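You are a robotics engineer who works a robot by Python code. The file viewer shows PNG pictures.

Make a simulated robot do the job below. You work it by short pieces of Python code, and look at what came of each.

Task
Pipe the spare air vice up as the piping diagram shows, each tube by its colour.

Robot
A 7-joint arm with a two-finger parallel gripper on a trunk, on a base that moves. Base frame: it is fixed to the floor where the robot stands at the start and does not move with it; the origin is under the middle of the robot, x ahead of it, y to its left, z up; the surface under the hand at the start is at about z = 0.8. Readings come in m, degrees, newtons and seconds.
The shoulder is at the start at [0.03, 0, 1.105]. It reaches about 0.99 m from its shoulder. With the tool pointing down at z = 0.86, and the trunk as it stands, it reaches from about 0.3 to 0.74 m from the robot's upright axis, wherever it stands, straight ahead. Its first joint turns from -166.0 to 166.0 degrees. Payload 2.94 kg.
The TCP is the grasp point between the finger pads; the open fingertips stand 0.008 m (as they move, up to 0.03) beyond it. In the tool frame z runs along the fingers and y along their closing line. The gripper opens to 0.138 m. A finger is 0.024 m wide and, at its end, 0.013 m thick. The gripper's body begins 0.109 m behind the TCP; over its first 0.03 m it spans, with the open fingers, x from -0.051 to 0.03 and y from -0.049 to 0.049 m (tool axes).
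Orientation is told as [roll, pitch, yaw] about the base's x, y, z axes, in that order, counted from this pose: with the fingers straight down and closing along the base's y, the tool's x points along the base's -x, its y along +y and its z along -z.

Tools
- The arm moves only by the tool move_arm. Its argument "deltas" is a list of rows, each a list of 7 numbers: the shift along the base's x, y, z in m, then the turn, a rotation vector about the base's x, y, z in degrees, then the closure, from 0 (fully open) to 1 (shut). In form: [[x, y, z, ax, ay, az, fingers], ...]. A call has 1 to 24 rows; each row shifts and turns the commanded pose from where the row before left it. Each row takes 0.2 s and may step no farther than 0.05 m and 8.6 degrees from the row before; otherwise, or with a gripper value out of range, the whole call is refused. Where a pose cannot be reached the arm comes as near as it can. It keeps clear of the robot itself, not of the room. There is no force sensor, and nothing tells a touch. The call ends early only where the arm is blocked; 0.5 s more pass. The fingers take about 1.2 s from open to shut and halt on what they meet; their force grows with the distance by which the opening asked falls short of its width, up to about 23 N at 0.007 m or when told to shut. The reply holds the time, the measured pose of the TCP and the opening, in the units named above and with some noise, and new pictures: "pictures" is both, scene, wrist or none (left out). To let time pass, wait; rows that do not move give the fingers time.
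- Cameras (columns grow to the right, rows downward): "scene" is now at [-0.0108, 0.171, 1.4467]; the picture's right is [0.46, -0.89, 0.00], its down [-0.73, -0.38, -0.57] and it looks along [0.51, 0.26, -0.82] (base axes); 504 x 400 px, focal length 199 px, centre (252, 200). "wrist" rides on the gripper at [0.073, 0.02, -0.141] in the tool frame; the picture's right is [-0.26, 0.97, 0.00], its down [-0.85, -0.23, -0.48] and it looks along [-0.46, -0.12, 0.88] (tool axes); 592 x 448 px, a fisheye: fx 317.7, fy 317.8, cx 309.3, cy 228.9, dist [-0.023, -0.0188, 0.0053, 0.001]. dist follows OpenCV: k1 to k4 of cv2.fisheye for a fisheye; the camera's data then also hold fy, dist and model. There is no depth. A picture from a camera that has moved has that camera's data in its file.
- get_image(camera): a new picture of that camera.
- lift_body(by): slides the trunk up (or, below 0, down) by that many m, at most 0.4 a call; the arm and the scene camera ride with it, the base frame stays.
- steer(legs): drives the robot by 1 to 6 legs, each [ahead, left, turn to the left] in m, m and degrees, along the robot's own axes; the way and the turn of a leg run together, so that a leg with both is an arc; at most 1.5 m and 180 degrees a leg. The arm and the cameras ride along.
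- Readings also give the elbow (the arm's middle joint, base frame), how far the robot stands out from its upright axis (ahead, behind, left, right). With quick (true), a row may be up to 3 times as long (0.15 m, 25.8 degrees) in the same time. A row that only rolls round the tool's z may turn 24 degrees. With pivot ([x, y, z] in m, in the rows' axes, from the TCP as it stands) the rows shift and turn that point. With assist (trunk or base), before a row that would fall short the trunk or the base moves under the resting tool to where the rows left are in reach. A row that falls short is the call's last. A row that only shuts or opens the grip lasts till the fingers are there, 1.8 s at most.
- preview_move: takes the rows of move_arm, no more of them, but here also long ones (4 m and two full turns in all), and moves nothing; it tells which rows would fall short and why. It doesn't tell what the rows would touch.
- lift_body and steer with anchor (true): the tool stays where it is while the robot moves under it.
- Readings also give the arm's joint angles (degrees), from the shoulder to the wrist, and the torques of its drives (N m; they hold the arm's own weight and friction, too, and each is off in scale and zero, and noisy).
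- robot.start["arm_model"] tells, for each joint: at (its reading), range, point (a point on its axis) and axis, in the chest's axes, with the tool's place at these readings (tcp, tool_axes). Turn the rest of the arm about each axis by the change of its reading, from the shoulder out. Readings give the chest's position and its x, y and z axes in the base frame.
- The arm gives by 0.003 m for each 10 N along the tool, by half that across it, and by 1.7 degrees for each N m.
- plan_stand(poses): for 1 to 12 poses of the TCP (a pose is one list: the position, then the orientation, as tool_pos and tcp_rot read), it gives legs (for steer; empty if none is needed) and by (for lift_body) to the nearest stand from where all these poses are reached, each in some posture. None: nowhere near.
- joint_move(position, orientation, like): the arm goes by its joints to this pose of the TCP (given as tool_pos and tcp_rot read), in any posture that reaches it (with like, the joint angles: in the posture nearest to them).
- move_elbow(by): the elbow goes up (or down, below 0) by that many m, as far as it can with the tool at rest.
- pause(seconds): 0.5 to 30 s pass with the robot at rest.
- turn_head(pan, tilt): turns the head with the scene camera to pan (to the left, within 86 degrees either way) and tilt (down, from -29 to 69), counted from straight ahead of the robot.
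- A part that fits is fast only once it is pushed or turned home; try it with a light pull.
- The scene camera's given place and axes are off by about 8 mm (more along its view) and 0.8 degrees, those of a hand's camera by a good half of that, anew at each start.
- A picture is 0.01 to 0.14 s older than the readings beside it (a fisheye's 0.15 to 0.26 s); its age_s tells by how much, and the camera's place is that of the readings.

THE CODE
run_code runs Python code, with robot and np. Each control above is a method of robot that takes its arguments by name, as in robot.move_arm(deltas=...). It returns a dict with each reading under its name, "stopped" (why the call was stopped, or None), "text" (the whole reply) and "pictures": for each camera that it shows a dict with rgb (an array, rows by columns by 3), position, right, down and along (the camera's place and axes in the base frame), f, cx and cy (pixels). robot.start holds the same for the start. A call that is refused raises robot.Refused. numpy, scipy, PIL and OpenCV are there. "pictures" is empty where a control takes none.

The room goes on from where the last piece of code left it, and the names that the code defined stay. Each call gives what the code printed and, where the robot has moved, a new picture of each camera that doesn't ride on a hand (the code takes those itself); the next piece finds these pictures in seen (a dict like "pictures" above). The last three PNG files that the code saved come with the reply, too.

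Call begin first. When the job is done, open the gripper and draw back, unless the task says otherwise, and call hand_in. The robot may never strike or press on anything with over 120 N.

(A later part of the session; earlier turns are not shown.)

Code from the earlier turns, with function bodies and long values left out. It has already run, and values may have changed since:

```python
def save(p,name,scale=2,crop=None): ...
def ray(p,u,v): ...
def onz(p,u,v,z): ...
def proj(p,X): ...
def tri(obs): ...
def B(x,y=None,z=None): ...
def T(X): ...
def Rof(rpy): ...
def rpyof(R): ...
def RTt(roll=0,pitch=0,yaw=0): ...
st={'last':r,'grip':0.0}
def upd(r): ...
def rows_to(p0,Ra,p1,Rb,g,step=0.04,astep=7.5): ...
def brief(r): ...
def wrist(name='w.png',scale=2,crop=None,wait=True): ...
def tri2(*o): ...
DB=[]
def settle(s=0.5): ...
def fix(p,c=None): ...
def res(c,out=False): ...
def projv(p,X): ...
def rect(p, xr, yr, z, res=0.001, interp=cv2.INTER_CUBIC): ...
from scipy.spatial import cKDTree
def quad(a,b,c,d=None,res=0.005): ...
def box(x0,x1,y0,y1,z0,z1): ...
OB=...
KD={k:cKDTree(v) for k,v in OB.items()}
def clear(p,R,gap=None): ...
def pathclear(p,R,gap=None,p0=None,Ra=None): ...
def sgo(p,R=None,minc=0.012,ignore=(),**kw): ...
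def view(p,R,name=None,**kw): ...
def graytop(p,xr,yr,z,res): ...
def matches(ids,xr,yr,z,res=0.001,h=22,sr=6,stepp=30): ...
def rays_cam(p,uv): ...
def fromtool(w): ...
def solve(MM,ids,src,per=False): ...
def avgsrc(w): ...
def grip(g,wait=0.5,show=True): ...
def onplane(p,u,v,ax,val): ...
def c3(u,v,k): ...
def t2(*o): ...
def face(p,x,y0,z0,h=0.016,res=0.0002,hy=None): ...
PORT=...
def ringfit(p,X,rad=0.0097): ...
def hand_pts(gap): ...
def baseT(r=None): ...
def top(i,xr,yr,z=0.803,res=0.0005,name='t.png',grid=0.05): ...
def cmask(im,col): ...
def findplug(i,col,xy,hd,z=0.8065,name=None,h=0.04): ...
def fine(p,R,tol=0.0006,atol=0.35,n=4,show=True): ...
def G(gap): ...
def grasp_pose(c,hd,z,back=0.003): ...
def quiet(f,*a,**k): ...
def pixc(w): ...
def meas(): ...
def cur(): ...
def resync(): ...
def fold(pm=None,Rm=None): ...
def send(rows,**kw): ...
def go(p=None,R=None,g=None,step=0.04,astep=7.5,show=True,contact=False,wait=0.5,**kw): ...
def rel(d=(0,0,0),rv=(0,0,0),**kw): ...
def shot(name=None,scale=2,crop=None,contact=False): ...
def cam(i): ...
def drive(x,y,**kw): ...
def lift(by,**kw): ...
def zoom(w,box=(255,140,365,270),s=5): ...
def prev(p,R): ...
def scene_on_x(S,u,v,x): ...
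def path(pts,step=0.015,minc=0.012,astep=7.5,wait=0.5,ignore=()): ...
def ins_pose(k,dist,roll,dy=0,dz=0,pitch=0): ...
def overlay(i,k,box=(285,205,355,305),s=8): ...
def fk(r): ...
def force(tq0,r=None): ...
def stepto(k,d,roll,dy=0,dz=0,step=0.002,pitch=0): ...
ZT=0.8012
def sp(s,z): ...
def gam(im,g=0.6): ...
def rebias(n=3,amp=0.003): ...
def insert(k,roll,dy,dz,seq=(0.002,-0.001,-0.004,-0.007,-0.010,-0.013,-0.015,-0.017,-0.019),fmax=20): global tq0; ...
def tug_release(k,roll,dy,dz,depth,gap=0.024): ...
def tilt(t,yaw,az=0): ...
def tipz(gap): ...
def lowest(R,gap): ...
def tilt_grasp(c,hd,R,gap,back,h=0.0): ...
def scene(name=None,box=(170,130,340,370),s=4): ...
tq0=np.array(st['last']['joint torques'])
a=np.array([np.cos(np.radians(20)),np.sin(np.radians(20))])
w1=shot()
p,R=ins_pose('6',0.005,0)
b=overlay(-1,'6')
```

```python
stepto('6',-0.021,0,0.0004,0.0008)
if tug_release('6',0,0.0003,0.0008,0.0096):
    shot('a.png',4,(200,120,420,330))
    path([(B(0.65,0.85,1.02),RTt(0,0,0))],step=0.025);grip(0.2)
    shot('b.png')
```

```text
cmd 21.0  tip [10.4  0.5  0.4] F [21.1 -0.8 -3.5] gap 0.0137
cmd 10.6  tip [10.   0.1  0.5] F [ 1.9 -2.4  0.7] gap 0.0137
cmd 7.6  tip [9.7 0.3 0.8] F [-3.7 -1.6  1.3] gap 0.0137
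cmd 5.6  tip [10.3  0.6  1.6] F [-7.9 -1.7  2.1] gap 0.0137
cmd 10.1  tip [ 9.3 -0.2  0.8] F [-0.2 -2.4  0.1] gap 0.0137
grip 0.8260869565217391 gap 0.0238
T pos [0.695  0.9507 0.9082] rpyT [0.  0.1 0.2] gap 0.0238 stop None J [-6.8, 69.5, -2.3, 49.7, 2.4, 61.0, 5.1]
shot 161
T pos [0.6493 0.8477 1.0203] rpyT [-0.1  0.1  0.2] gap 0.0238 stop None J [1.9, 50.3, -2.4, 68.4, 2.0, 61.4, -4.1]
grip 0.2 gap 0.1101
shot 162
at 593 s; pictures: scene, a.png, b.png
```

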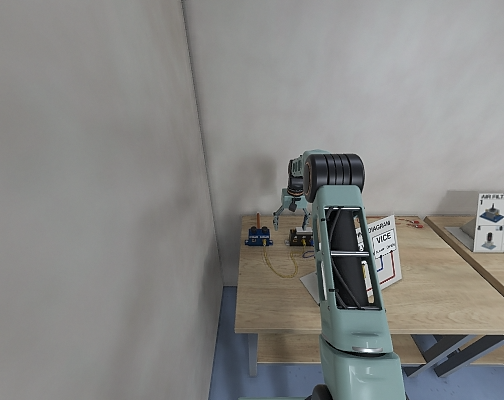

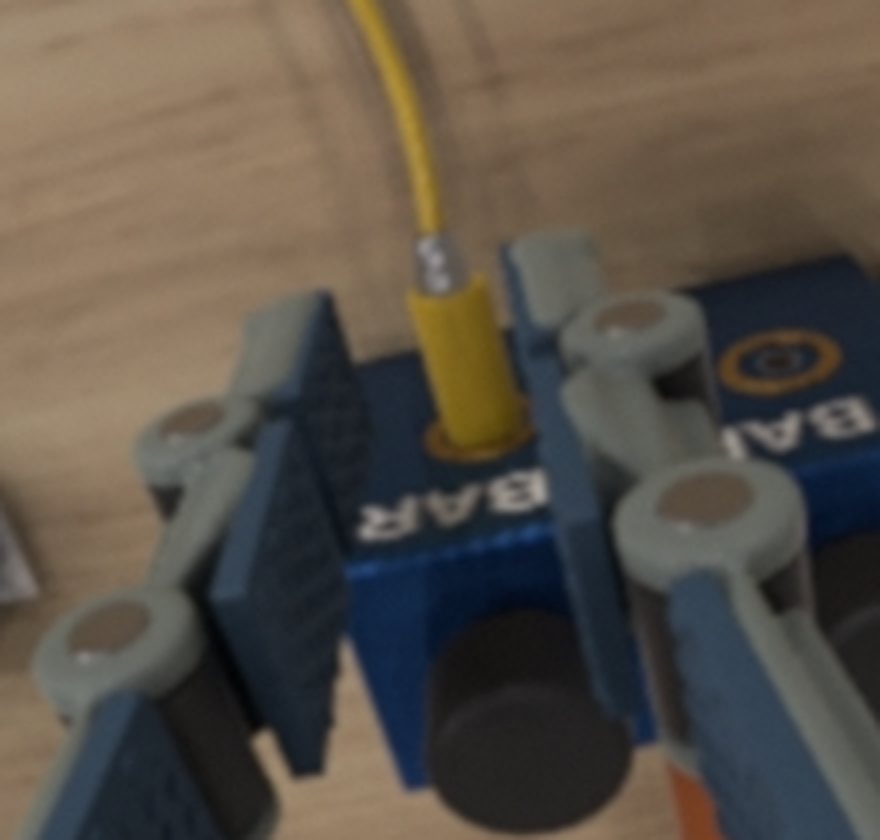

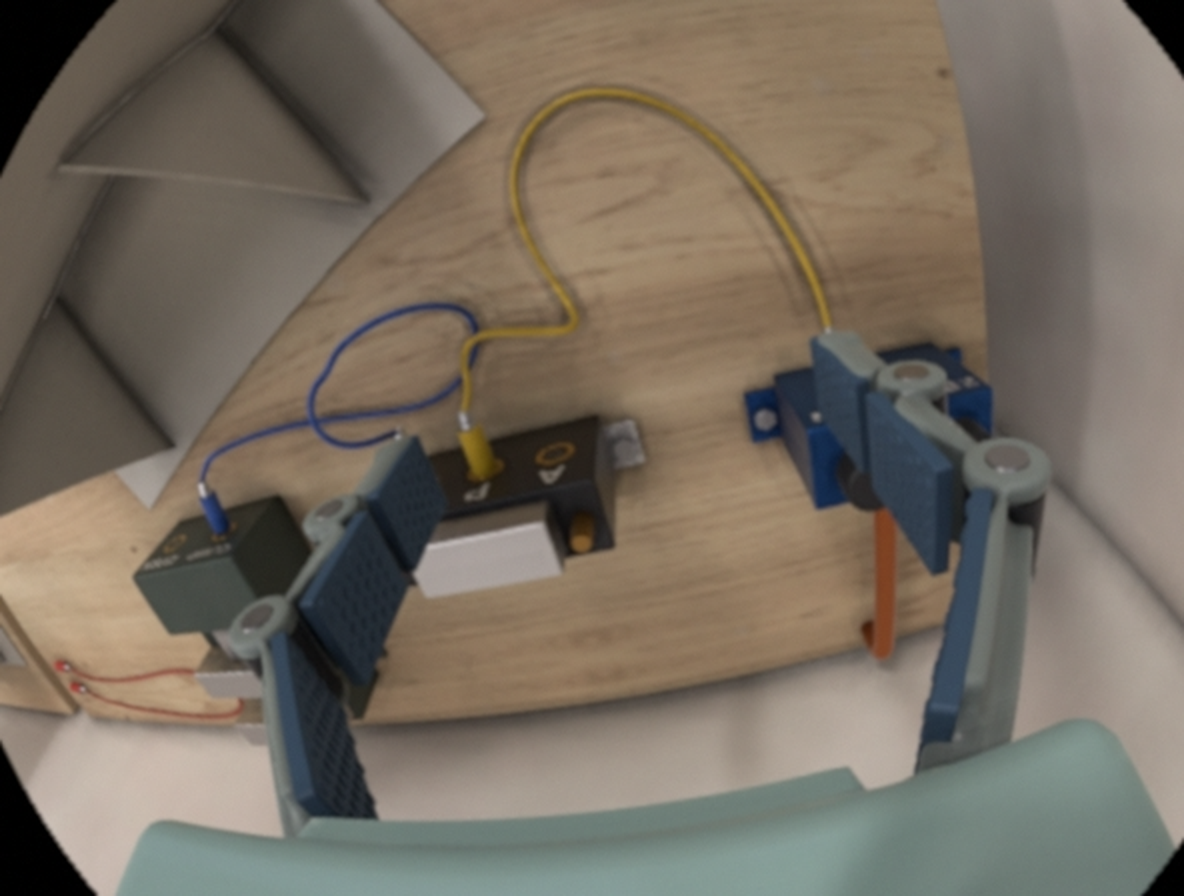

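```python
path([(B(0.63,0.86,1.2),RTt(0,0,0)),(B(0.52,0.88,1.22),RTt(0,0,0))],step=0.035)
drive(0.005,0.06)
drive(0.031,0.05)
lift(-0.15)
r=upd(robot.turn_head(pan=0,tilt=45))
for t in(24,26,28,30,33):
    R=tilt(t,0,0);print(t,prev(B(0.892,0.02,0.803)-R@np.array([0.012,0,0.025]),R)[:90])
```

```text
!! off by [ 2.3 -0.   3.4] [-0.2  0.1  0.1]
time_s: 595.7
tool_pos: [0.311, 0.9749, 1.2234]
tcp_rot: [-0.2, 0.1, 13.1]
finger_gap: 0.1101
joint angles: [-1.6, 18.8, -2.3, 87.2, 0.7, 74.2, -0.5]
joint torques: [-0.36, -15.7, -1.25, -9.8, 0.07, 0.07, 0.02]
elbow: [-0.0296, 0.8977, 1.5577]
trunk travel left (down, up): [-0.447, 0.007]
robot x, y, heading: [-0.2024, 0.8561, 13.3]
stands out: [0.575, 0.283, 0.283, 0.283]
chest position: [-0.199, 0.8553, 1.2276]
chest axes: [[0.9729, 0.2311, -0.0001], [-0.2311, 0.9729, 0.0], [0.0, 0.0, 1.0]]
head pan, tilt: [-0.1, 34.9]
Traceback (most recent call last):
  File "code86", line 2, in <module>
    path([(B(0.63,0.86,1.2),RTt(0,0,0)),(B(0.52,0.88,1.22),RTt(0,0,0))],step=0.035)
    ~~~~^^^^^^^^^^^^^^^^^^^^^^^^^^^^^^^^^^^^^^^^^^^^^^^^^^^^^^^^^^^^^^^^^^^^^^^^^^^
  File "code38", line 9, in path
    if not fold(): print(r['text']);resync();raise Exception('off')
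                                             ^^^^^^^^^^^^^^^^^^^^^^
Exception: off
at 596 s; pictures: scene
```

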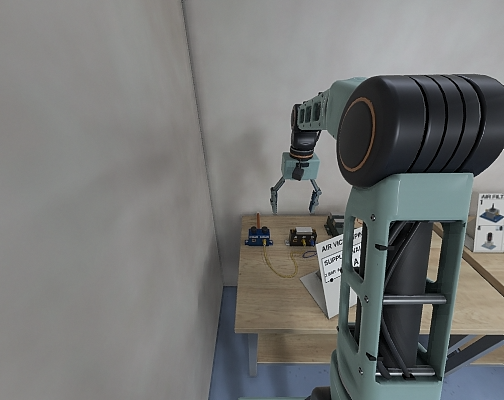

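```python
drive(0.005,0.06)
drive(0.031,0.05)
lift(-0.15)
r=upd(robot.turn_head(pan=0,tilt=45))
for t in(24,26,28,30,33):
    R=tilt(t,0,0);print(t,prev(B(0.892,0.02,0.803)-R@np.array([0.012,0,0.025]),R)[:90])
```

```text
base [0.0098 0.0479 0.3   ] stop None dt 7.599999999999909
T pos [0.5323 0.0501 1.2217] rpyT [-0.2  0.1  0.1] gap 0.1101 stop None J [-1.6, 18.8, -2.3, 87.2, 0.7, 74.2, -0.5]
base [0.0246 0.0508 0.4   ] stop None dt 1.3000000000000682
T pos [0.5529 0.0538 1.2213] rpyT [-0.2  0.1  0.1] gap 0.1101 stop None J [-1.6, 18.8, -2.3, 87.2, 0.7, 74.2, -0.5]
T pos [0.5538 0.0534 1.0726] rpyT [-0.2  0.1  0.1] gap 0.1101 stop None J [-1.6, 18.8, -2.3, 87.2, 0.7, 74.1, -0.5]
[0.0163, 0.0581, 1.0774] None
24 would fall short: row 1 (row 1: the arm is stretched; short by 0.014 m and 1.0 degrees; no
26 every row is in reach
28 every row is in reach
30 every row is in reach
33 every row is in reach
at 611 s; pictures: scene
```

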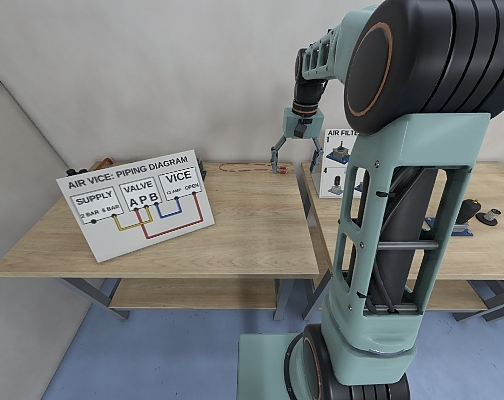

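```python
grip(G(0.06))
R=tilt(28,0,0)
path([(B(0.68,0.05,1.0),tilt(20,0,0)),(B(0.84,0.03,0.87),R)],step=0.03)
rebias(2);shot('b.png')
top(-1,(0.82,0.98),(-0.05,0.15),z=0.807,res=0.0002,grid=0.01)
c1,h1=findplug(-1,'red',(0.875,0.02),-90,z=0.807);c2,h2=findplug(-1,'red',(0.915,0.015),-90,z=0.807)
```

```text
grip 0.5652173913043479 gap 0.0605
T pos [0.8375 0.0287 0.869 ] rpyT [  0.1 -27.9  -0. ] gap 0.0605 stop None J [2.2, 58.4, -0.7, 58.7, 2.7, 35.1, -3.9]
bias mm [-0.85 -0.36 -0.13] sd [0.53 0.58 0.99] deg [-0.    0.07  0.02]
shot 163
plug c=[0.8741 0.0227] hd=-93.1 L=0.0275 W=0.0198
plug c=[0.913 0.019] hd=-90.9 L=0.0274 W=0.0220
at 620 s; pictures: scene, b.png, t.png
```

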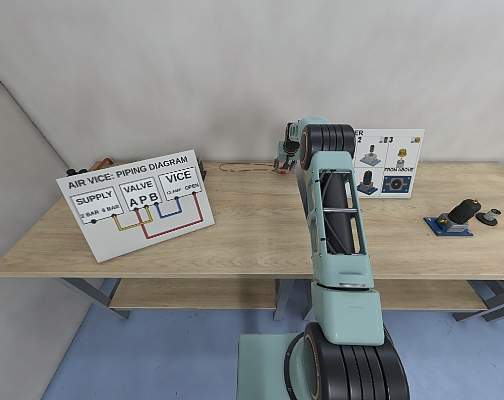

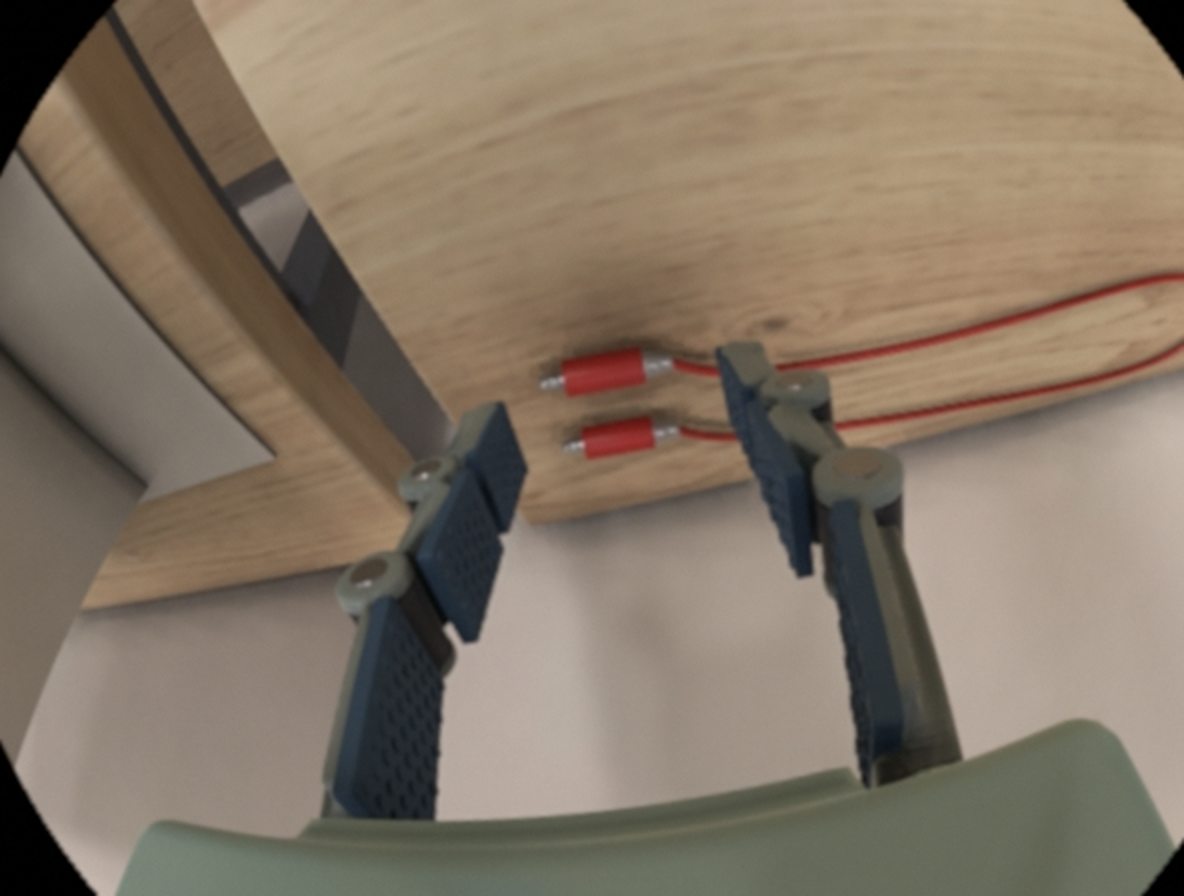

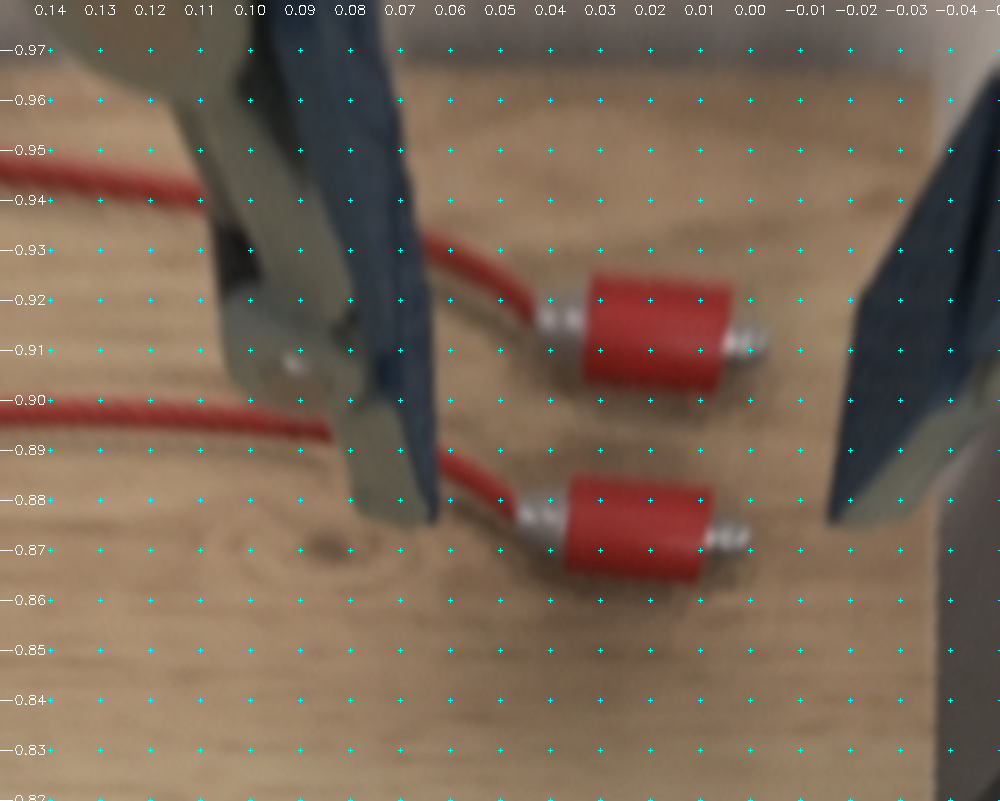

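```python
grip(G(0.008))
def rake(x,y,h,R): return B(x,y,ZT+h)-R@np.array([0.012,0,0.026])
p=rake(0.888,0.026,0.0025,R)
go(p-R[:,2]*0.03,R,step=0.01);go(p,R,step=0.005)
tq0=np.array(st['last']['joint torques']);w0=shot();ims=[zoom(w0,(200,100,400,300),2)]
for x in (0.883,0.878,0.87,0.86):
    go(rake(x,0.027,0.0025,R),R,step=0.003,contact=True,show=False);F=force(tq0);print(x,F)
    ims.append(zoom(shot(contact=True),(200,100,400,300),2))
    if abs(F[0])>3: break
save(gam(np.hstack(ims),.8),'a.png',1)
```

```text
grip 0.9420289855072463 gap 0.0088
T pos [0.8733 0.0276 0.8573] rpyT [  0.1 -28.1   0. ] gap 0.0088 stop None J [2.2, 67.4, -0.8, 42.4, 2.6, 42.1, -3.5]
T pos [0.887  0.0259 0.832 ] rpyT [  0.1 -28.1   0. ] gap 0.0088 stop None J [2.2, 74.3, -0.9, 32.6, 2.6, 44.9, -3.3]
shot 164
lag mm [-0.4  1.1  0.8] deg [ 0.1 -0.1  0. ] tq [-0.44, -26.82, -1.14, -10.33, 0.11, -0.78, 0.02]
0.883 [-0.0388  0.0176 -0.6238]
shot 165
lag mm [ 0.7  2.5 -0.5] deg [ 0.1 -0.1  0. ] tq [-0.41, -27.02, -1.25, -9.92, 0.11, -0.79, 0.02]
0.878 [ 0.1668 -0.033  -0.9669]
shot 166
lag mm [ 0.6  0.6 -0.1] deg [ 0.1 -0.1  0. ] tq [-0.49, -26.44, -1.21, -10.3, 0.11, -0.88, 0.04]
0.87 [ 0.7792 -0.0199 -1.3495]
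shot 167
lag mm [ 0.9  1.8 -1. ] deg [ 0.1 -0.2  0. ] tq [-0.41, -25.5, -1.22, -9.77, 0.09, -0.69, 0.04]
0.86 [ 0.6796 -0.0871 -2.4698]
shot 168
at 632 s; pictures: scene, a.png
```

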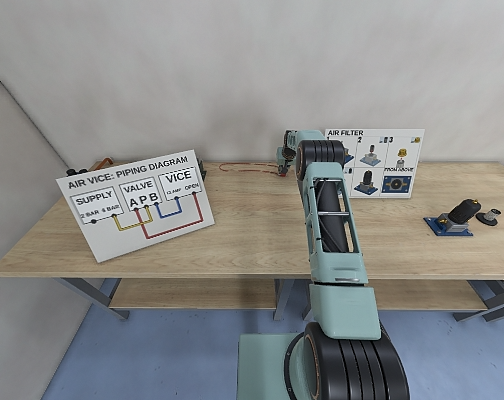

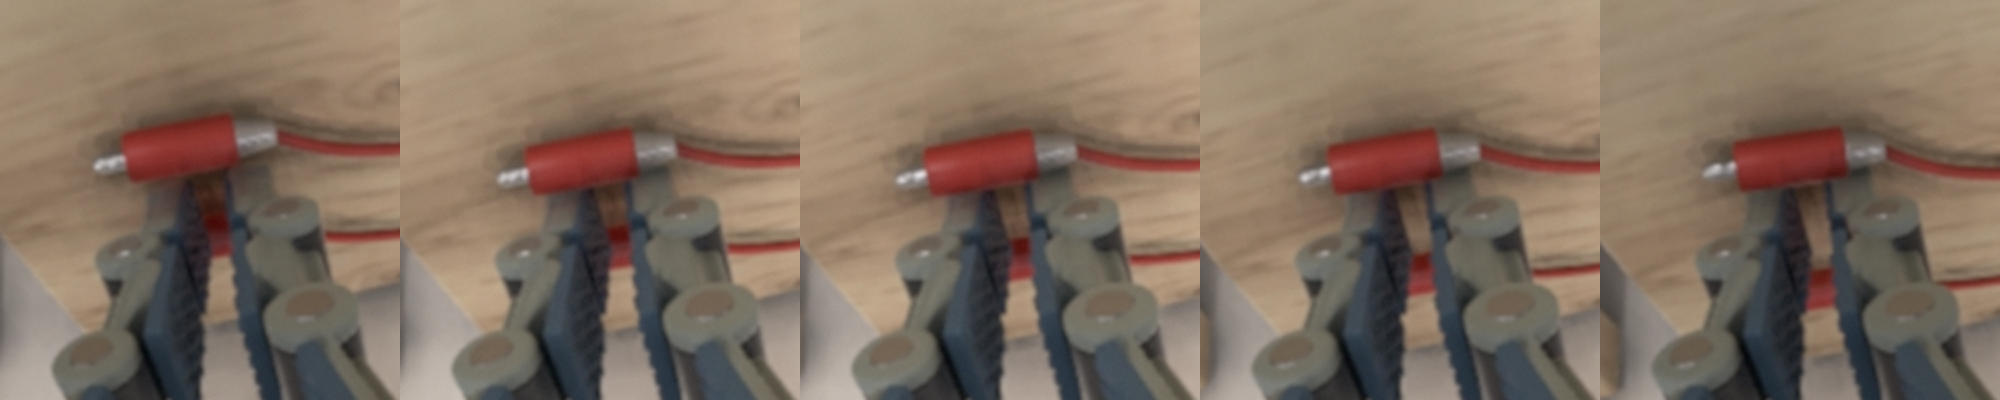

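```python
ims=[]
for x,y,t in ((0.83,0.028,24),(0.80,0.032,18),(0.77,0.038,12),(0.735,0.047,6)):
    R=tilt(t,0,0);go(rake(x,y,0.0025,R),R,step=0.005,astep=1.2,show=False)
    ims.append(zoom(shot(),(200,100,400,300),2))
save(gam(np.hstack(ims),.8),'a.png',1)
go(rake(0.74,0.047,0.06,R),R,step=0.01);grip(0.3)
go(B(0.76,0.10,0.98),tilt(8,0,0));shot('b.png')
```

```text
shot 169
shot 170
shot 171
shot 172
T pos [0.7506 0.0471 0.8871] rpyT [ 0.  -5.7 -0.1] gap 0.0089 stop None J [0.0, 57.7, -1.8, 51.7, 1.6, 64.9, -1.0]
grip 0.3 gap 0.0969
T pos [0.761  0.0996 0.9801] rpyT [ 0.  -7.6 -0.2] gap 0.0969 stop None J [-4.5, 55.2, -2.0, 41.2, 1.1, 76.0, 3.7]
shot 173
at 647 s; pictures: scene, a.png, b.png
```

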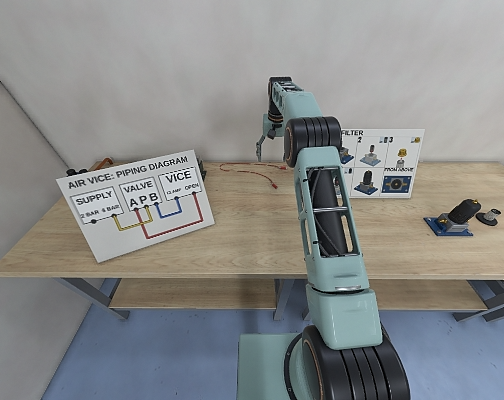

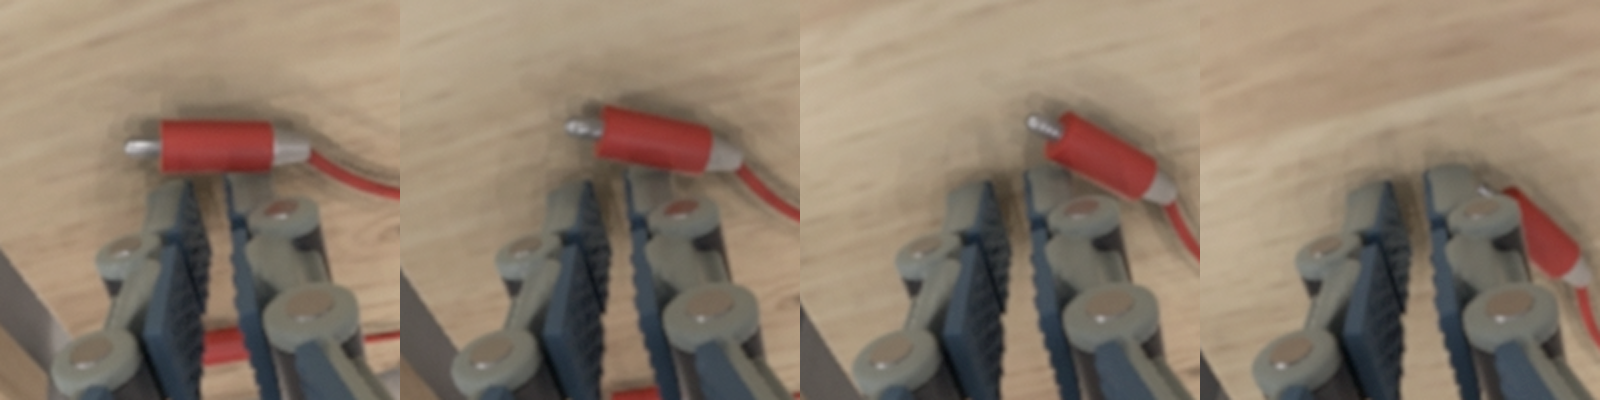

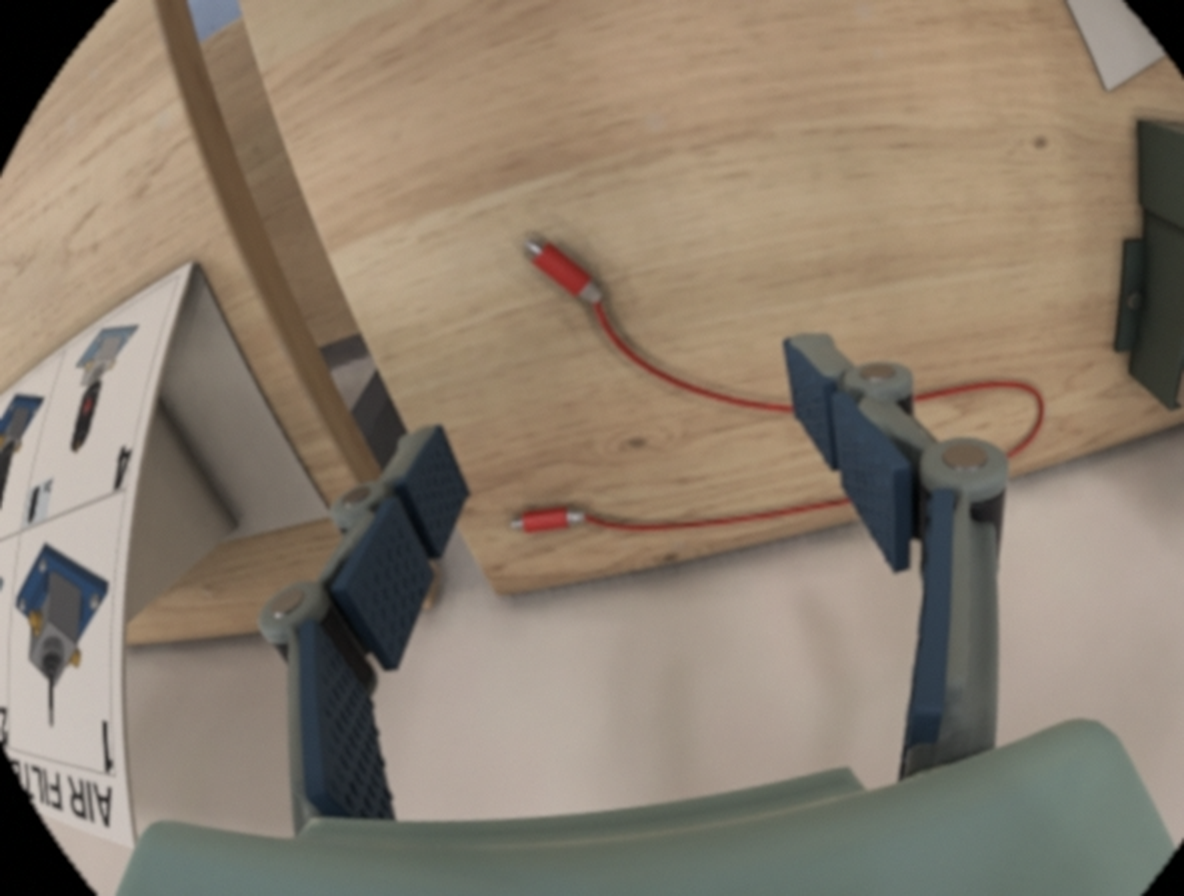

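```python
for k,y in(('CLAMP',0.537),('B',0.705),('P',0.747),('6',0.951)):
    OB['pl'+k]=box(0.686,0.727,y-0.007,y+0.007,0.837,0.852);KD['pl'+k]=cKDTree(OB['pl'+k])
c,hd=findplug(-1,'red',T(onz(cam(-1),281,135,0.807))[:2],-148,z=0.807)
grip(G(0.034))
p,R=grasp_pose(c,hd,0.865,back=0.004);print(prev(p,R),'|',prev(*grasp_pose(c,hd,0.829,back=0.004)))
path([(B(0.72,0.10,0.93),RTt(0,0,-70)),(p,R)],step=0.03)
rebias(2);shot('b.png');c,hd=findplug(-1,'red',c,hd,z=0.807,name='a.png')
```

```text
plug c=[0.7641 0.0767] hd=-147.3 L=0.0271 W=0.0132
grip 0.7536231884057971 gap 0.0334
every row is in reach | every row is in reach
T pos [0.7682 0.0791 0.8643] rpyT [  -0.    -0.2 -147. ] gap 0.0334 stop None J [-5.0, 77.8, -22.8, 16.2, 22.2, 87.3, 146.1]
bias mm [ 0.96  0.78 -0.26] sd [0.46 0.85 0.8 ] deg [-0.09  0.11  0.29]
shot 174
plug c=[0.7607 0.0764] hd=-147.7 L=0.0276 W=0.0129
at 658 s; pictures: scene, b.png, a.png
```

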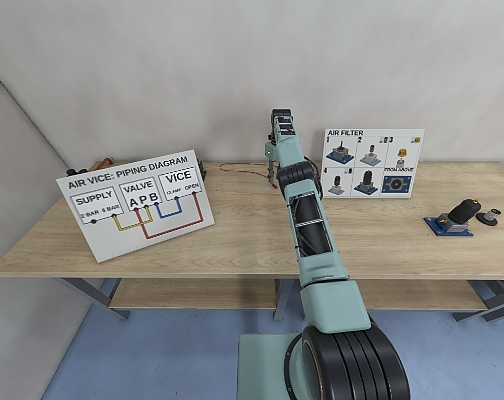

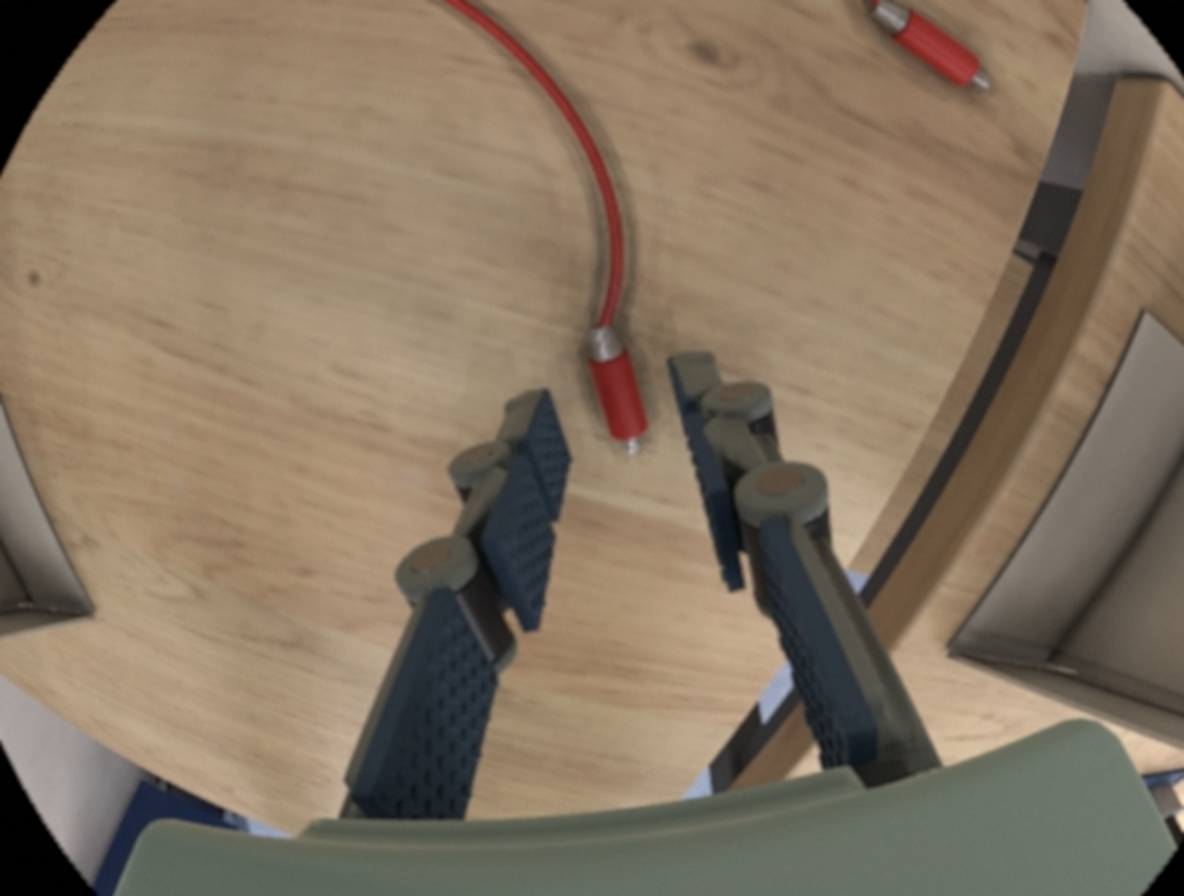

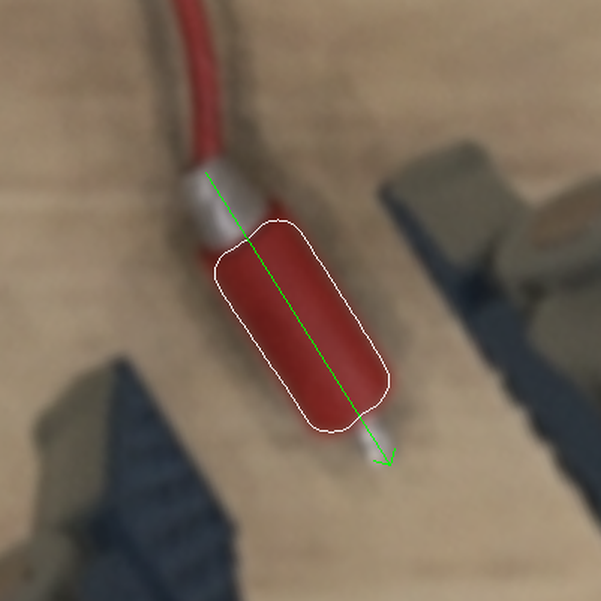

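```python
grip(G(0.022))
p,R=grasp_pose(c,hd,0.838,back=0.005);go(p,R,step=0.008);rebias(2)
tq0=np.array(st['last']['joint torques'])
p,R=grasp_pose(c,hd,0.8297,back=0.005);go(p,R,step=0.003,contact=True);print(force(tq0))
w0=shot(contact=True);grip(1.0)
rel((-0.02,0,0.03),step=0.01);w1=shot()
save(gam(np.hstack([zoom(w) for w in (DB[118],w0,w1)]),.8),'a.png',1)
```

```text
grip 0.8405797101449275 gap 0.0213
T pos [0.7639 0.0788 0.8375] rpyT [   0.     0.  -147.9] gap 0.0213 stop None J [-6.9, 75.2, -22.6, 27.0, 22.1, 79.8, 144.9]
bias mm [-0.48  0.09  0.3 ] sd [0.43 0.84 0.36] deg [-0.09 -0.05 -0.2 ]
lag mm [-0.1  0.  -0. ] deg [-0.1 -0.1 -0.2] tq [-0.52, -26.98, -2.77, -9.1, 0.08, -0.01, 0.05]
T pos [0.7648 0.0791 0.8297] rpyT [   0.1    0.  -147.9] gap 0.0213 stop None J [-7.0, 75.4, -22.5, 27.7, 22.1, 78.8, 144.8]
[-0.1981 -0.0182  0.273 ]
shot 175
grip 1.0 gap 0.0136
T pos [0.7449 0.0804 0.8596] rpyT [   0.1    0.  -147.9] gap 0.0136 stop None J [-9.8, 66.4, -22.9, 41.8, 21.6, 74.6, 142.5]
shot 176
at 669 s; pictures: scene, a.png
```

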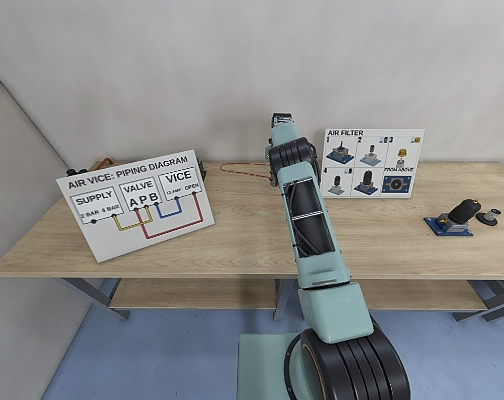

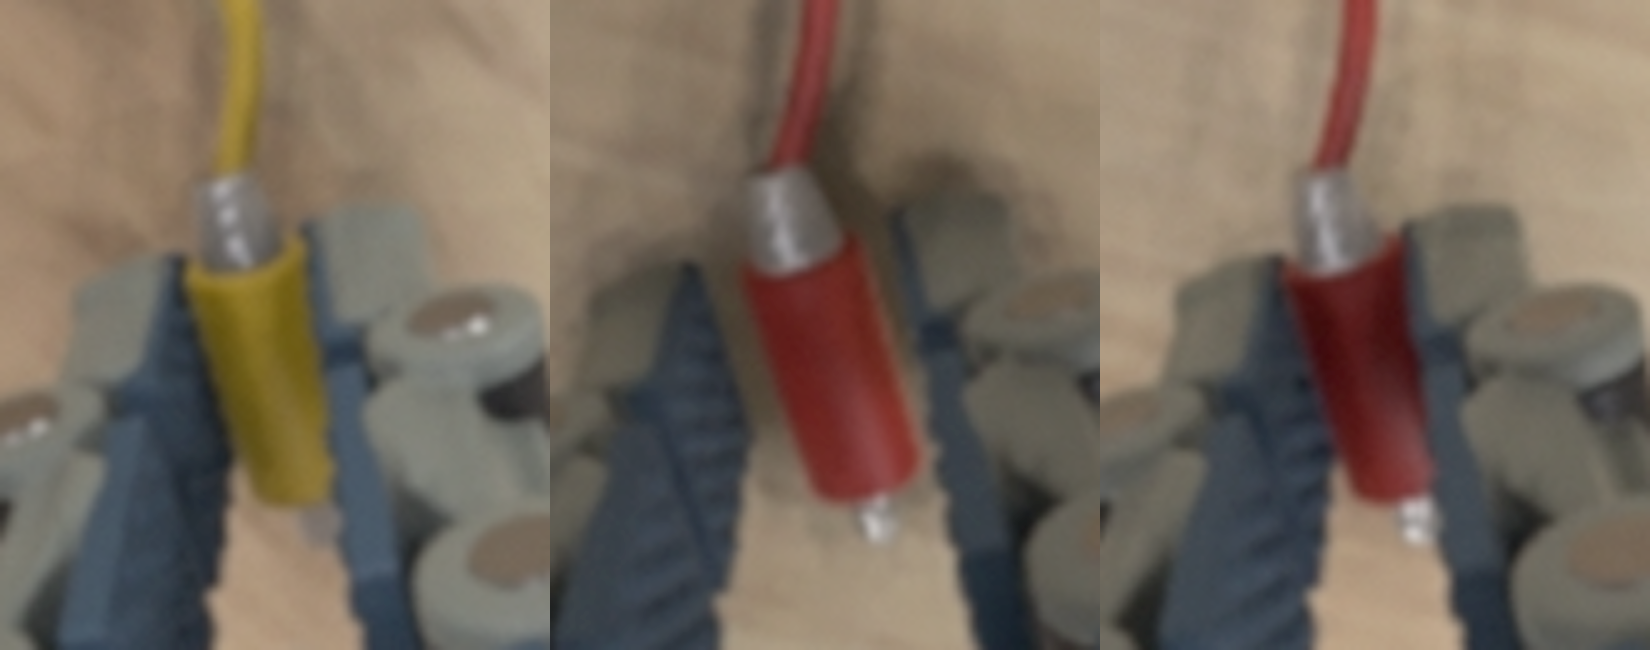

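```python
TIP=np.array([-0.0262,-0.0006,0.0231])
path([(B(0.60,0.10,0.90),RTt(0,0,-148)),(B(0.47,0.12,0.98),RTt(0,0,-130))],step=0.015)
lift(0.15)
path([(B(0.47,0.12,1.25),RTt(0,0,-90))],step=0.015)
r=upd(robot.turn_head(pan=-5,tilt=42));save(r['pictures']['scene'],'a.png',4,(150,80,400,330))
shot('b.png')
```

```text
T pos [0.4699 0.1191 0.9797] rpyT [  -0.2   -0.1 -129.9] gap 0.0136 stop None J [-32.0, 13.2, -26.0, 112.5, 7.0, 55.9, 133.0]
T pos [0.4713 0.1202 1.1311] rpyT [  -0.2    0.  -129.9] gap 0.0136 stop None J [-33.3, 13.3, -27.5, 112.4, 7.4, 56.0, 132.6]
[0.0162, 0.0574, 1.2261] None
T pos [0.4691 0.1195 1.2509] rpyT [  0.1   0.1 -89.8] gap 0.0136 stop None J [-30.8, 5.8, -23.5, 100.2, 2.5, 74.3, 97.0]
shot 177
at 682 s; pictures: scene, a.png, b.png
```

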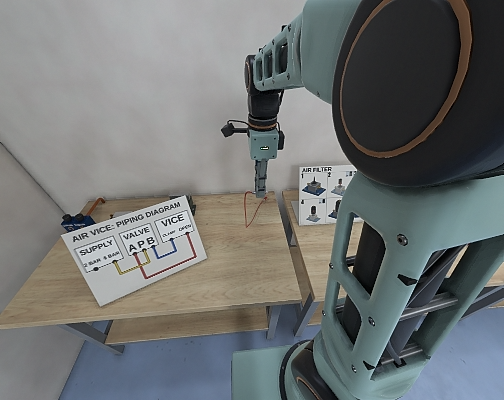

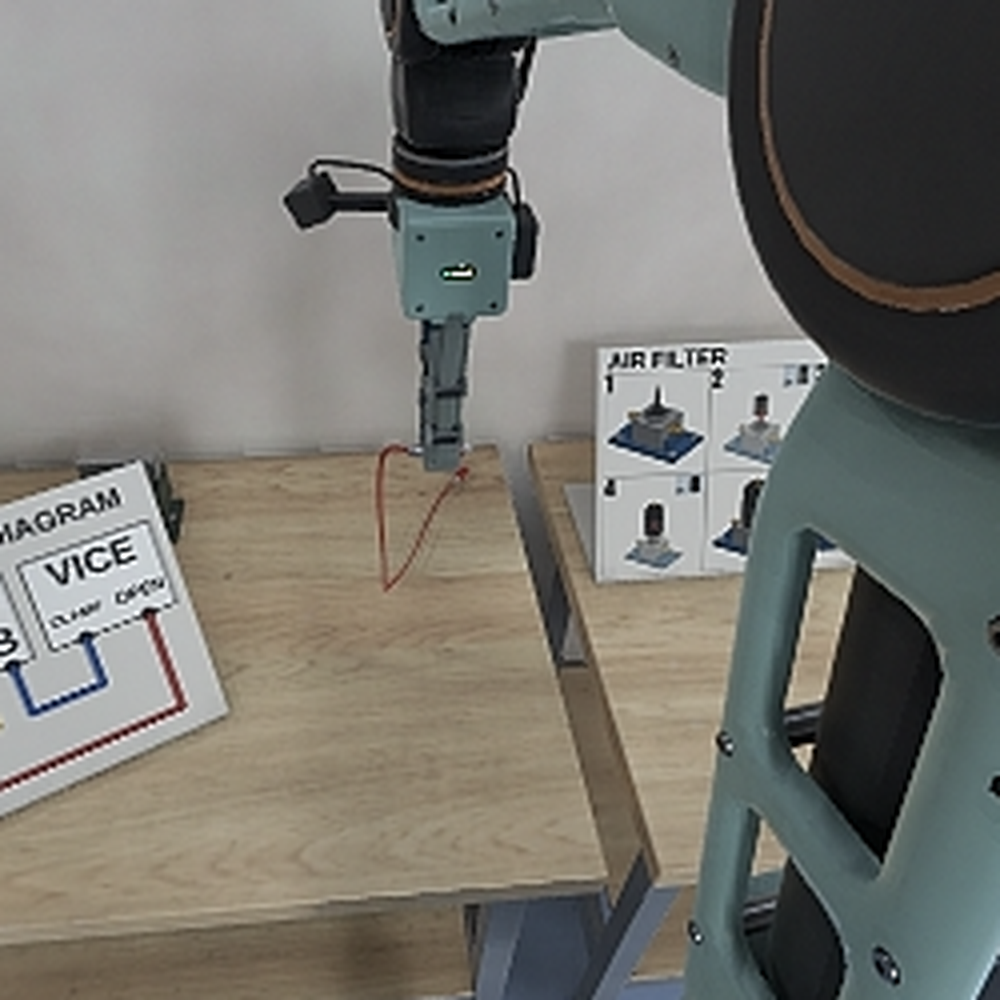

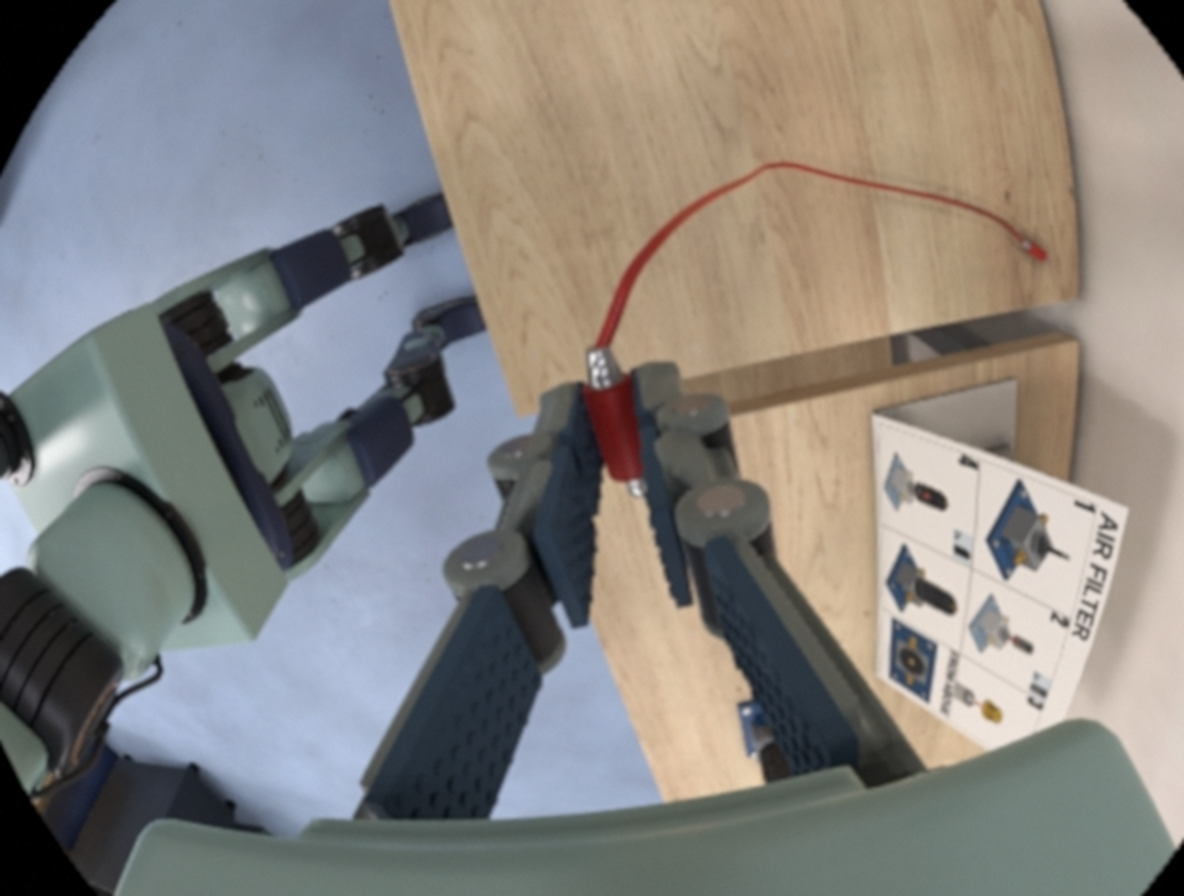

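```python
path([(B(0.48,0.08,1.35),RTt(0,-10,-30)),(B(0.50,0.06,1.48),RTt(0,-22,0))],step=0.012,wait=1.5)
S=scene('a.png',(150,80,400,330))
shot('b.png');print(T(st['last']['elbow']))
```

```text
T pos [0.4974 0.0597 1.4797] rpyT [ -0.1 -21.8   0.3] gap 0.014 stop None J [-26.4, -3.0, -23.7, 74.1, -2.3, 86.8, 2.3]
shot 178
[0.0796 0.0458 1.5869]
at 688 s; pictures: scene, a.png, b.png
```

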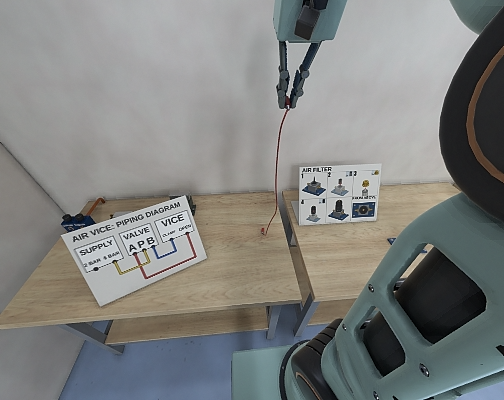

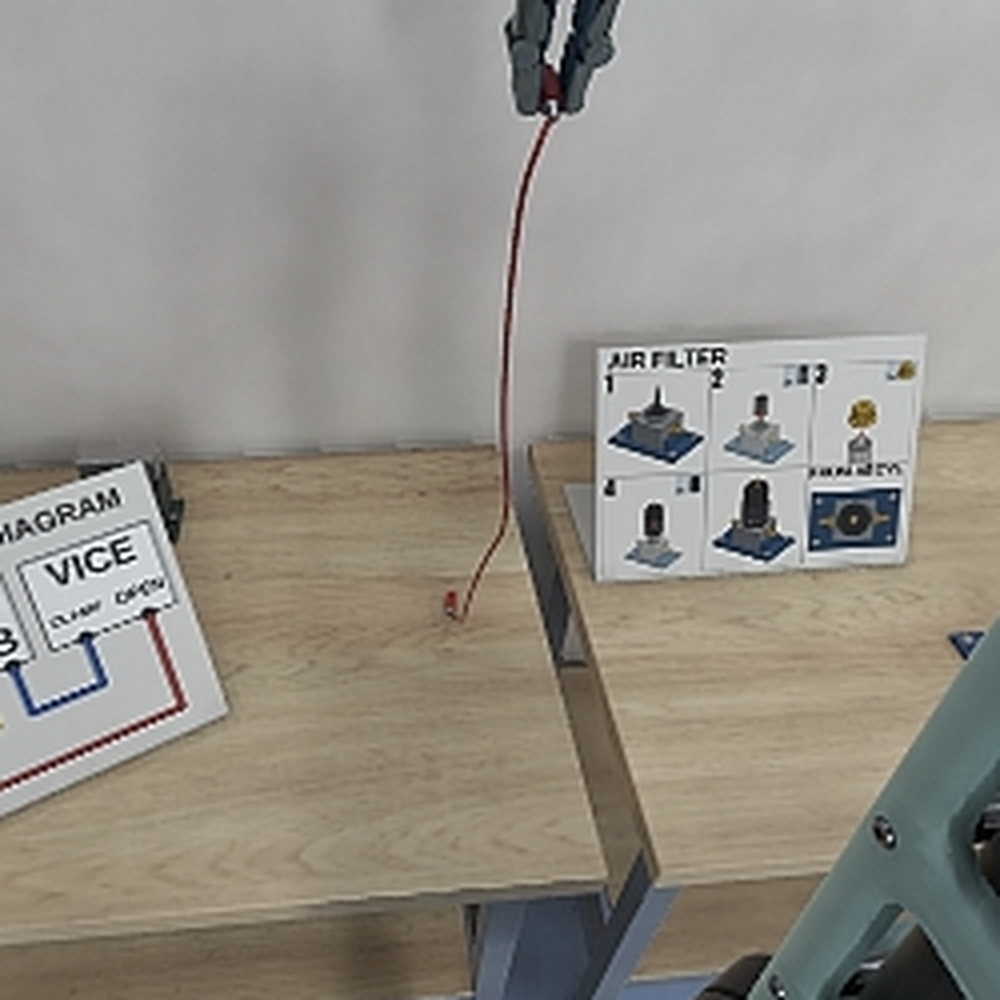

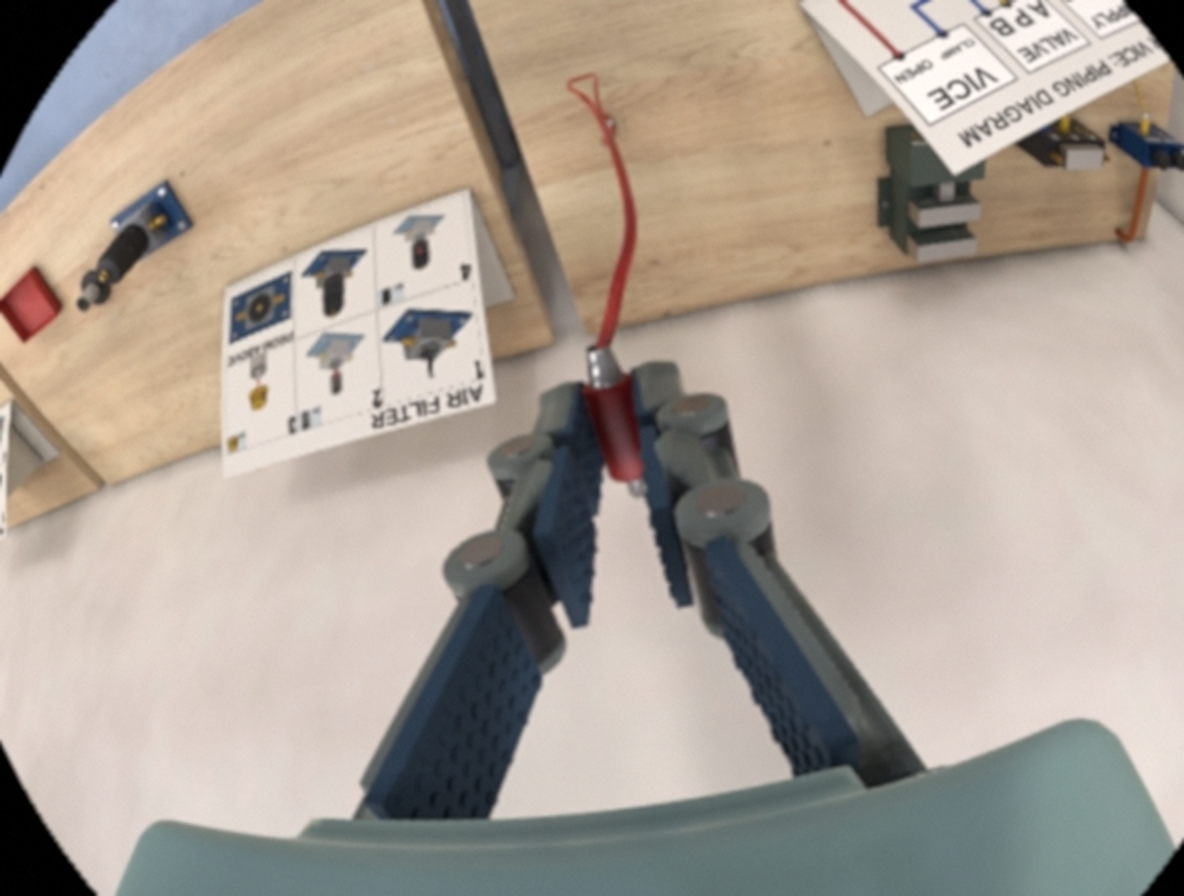

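```python
print(T(onz(cam(-1),304,64,0.807)))
path([(B(0.58,0.14,1.36),RTt(0,-18,15)),(B(0.68,0.22,1.22),tilt(15,40)),(B(0.74,0.24,1.16),tilt(17,50))],step=0.03)
S=scene('a.png',(150,80,400,330))
shot('b.png');print(T(st['last']['elbow']))
```

```text
[0.6597 0.0724 0.807 ]
T pos [0.738  0.242  1.1589] rpyT [-13.  -10.8  50.9] gap 0.014 stop None J [-24.0, 45.9, -14.5, 56.3, 6.6, 62.4, -36.1]
shot 179
[0.3189 0.1619 1.4531]
at 693 s; pictures: scene, a.png, b.png
```

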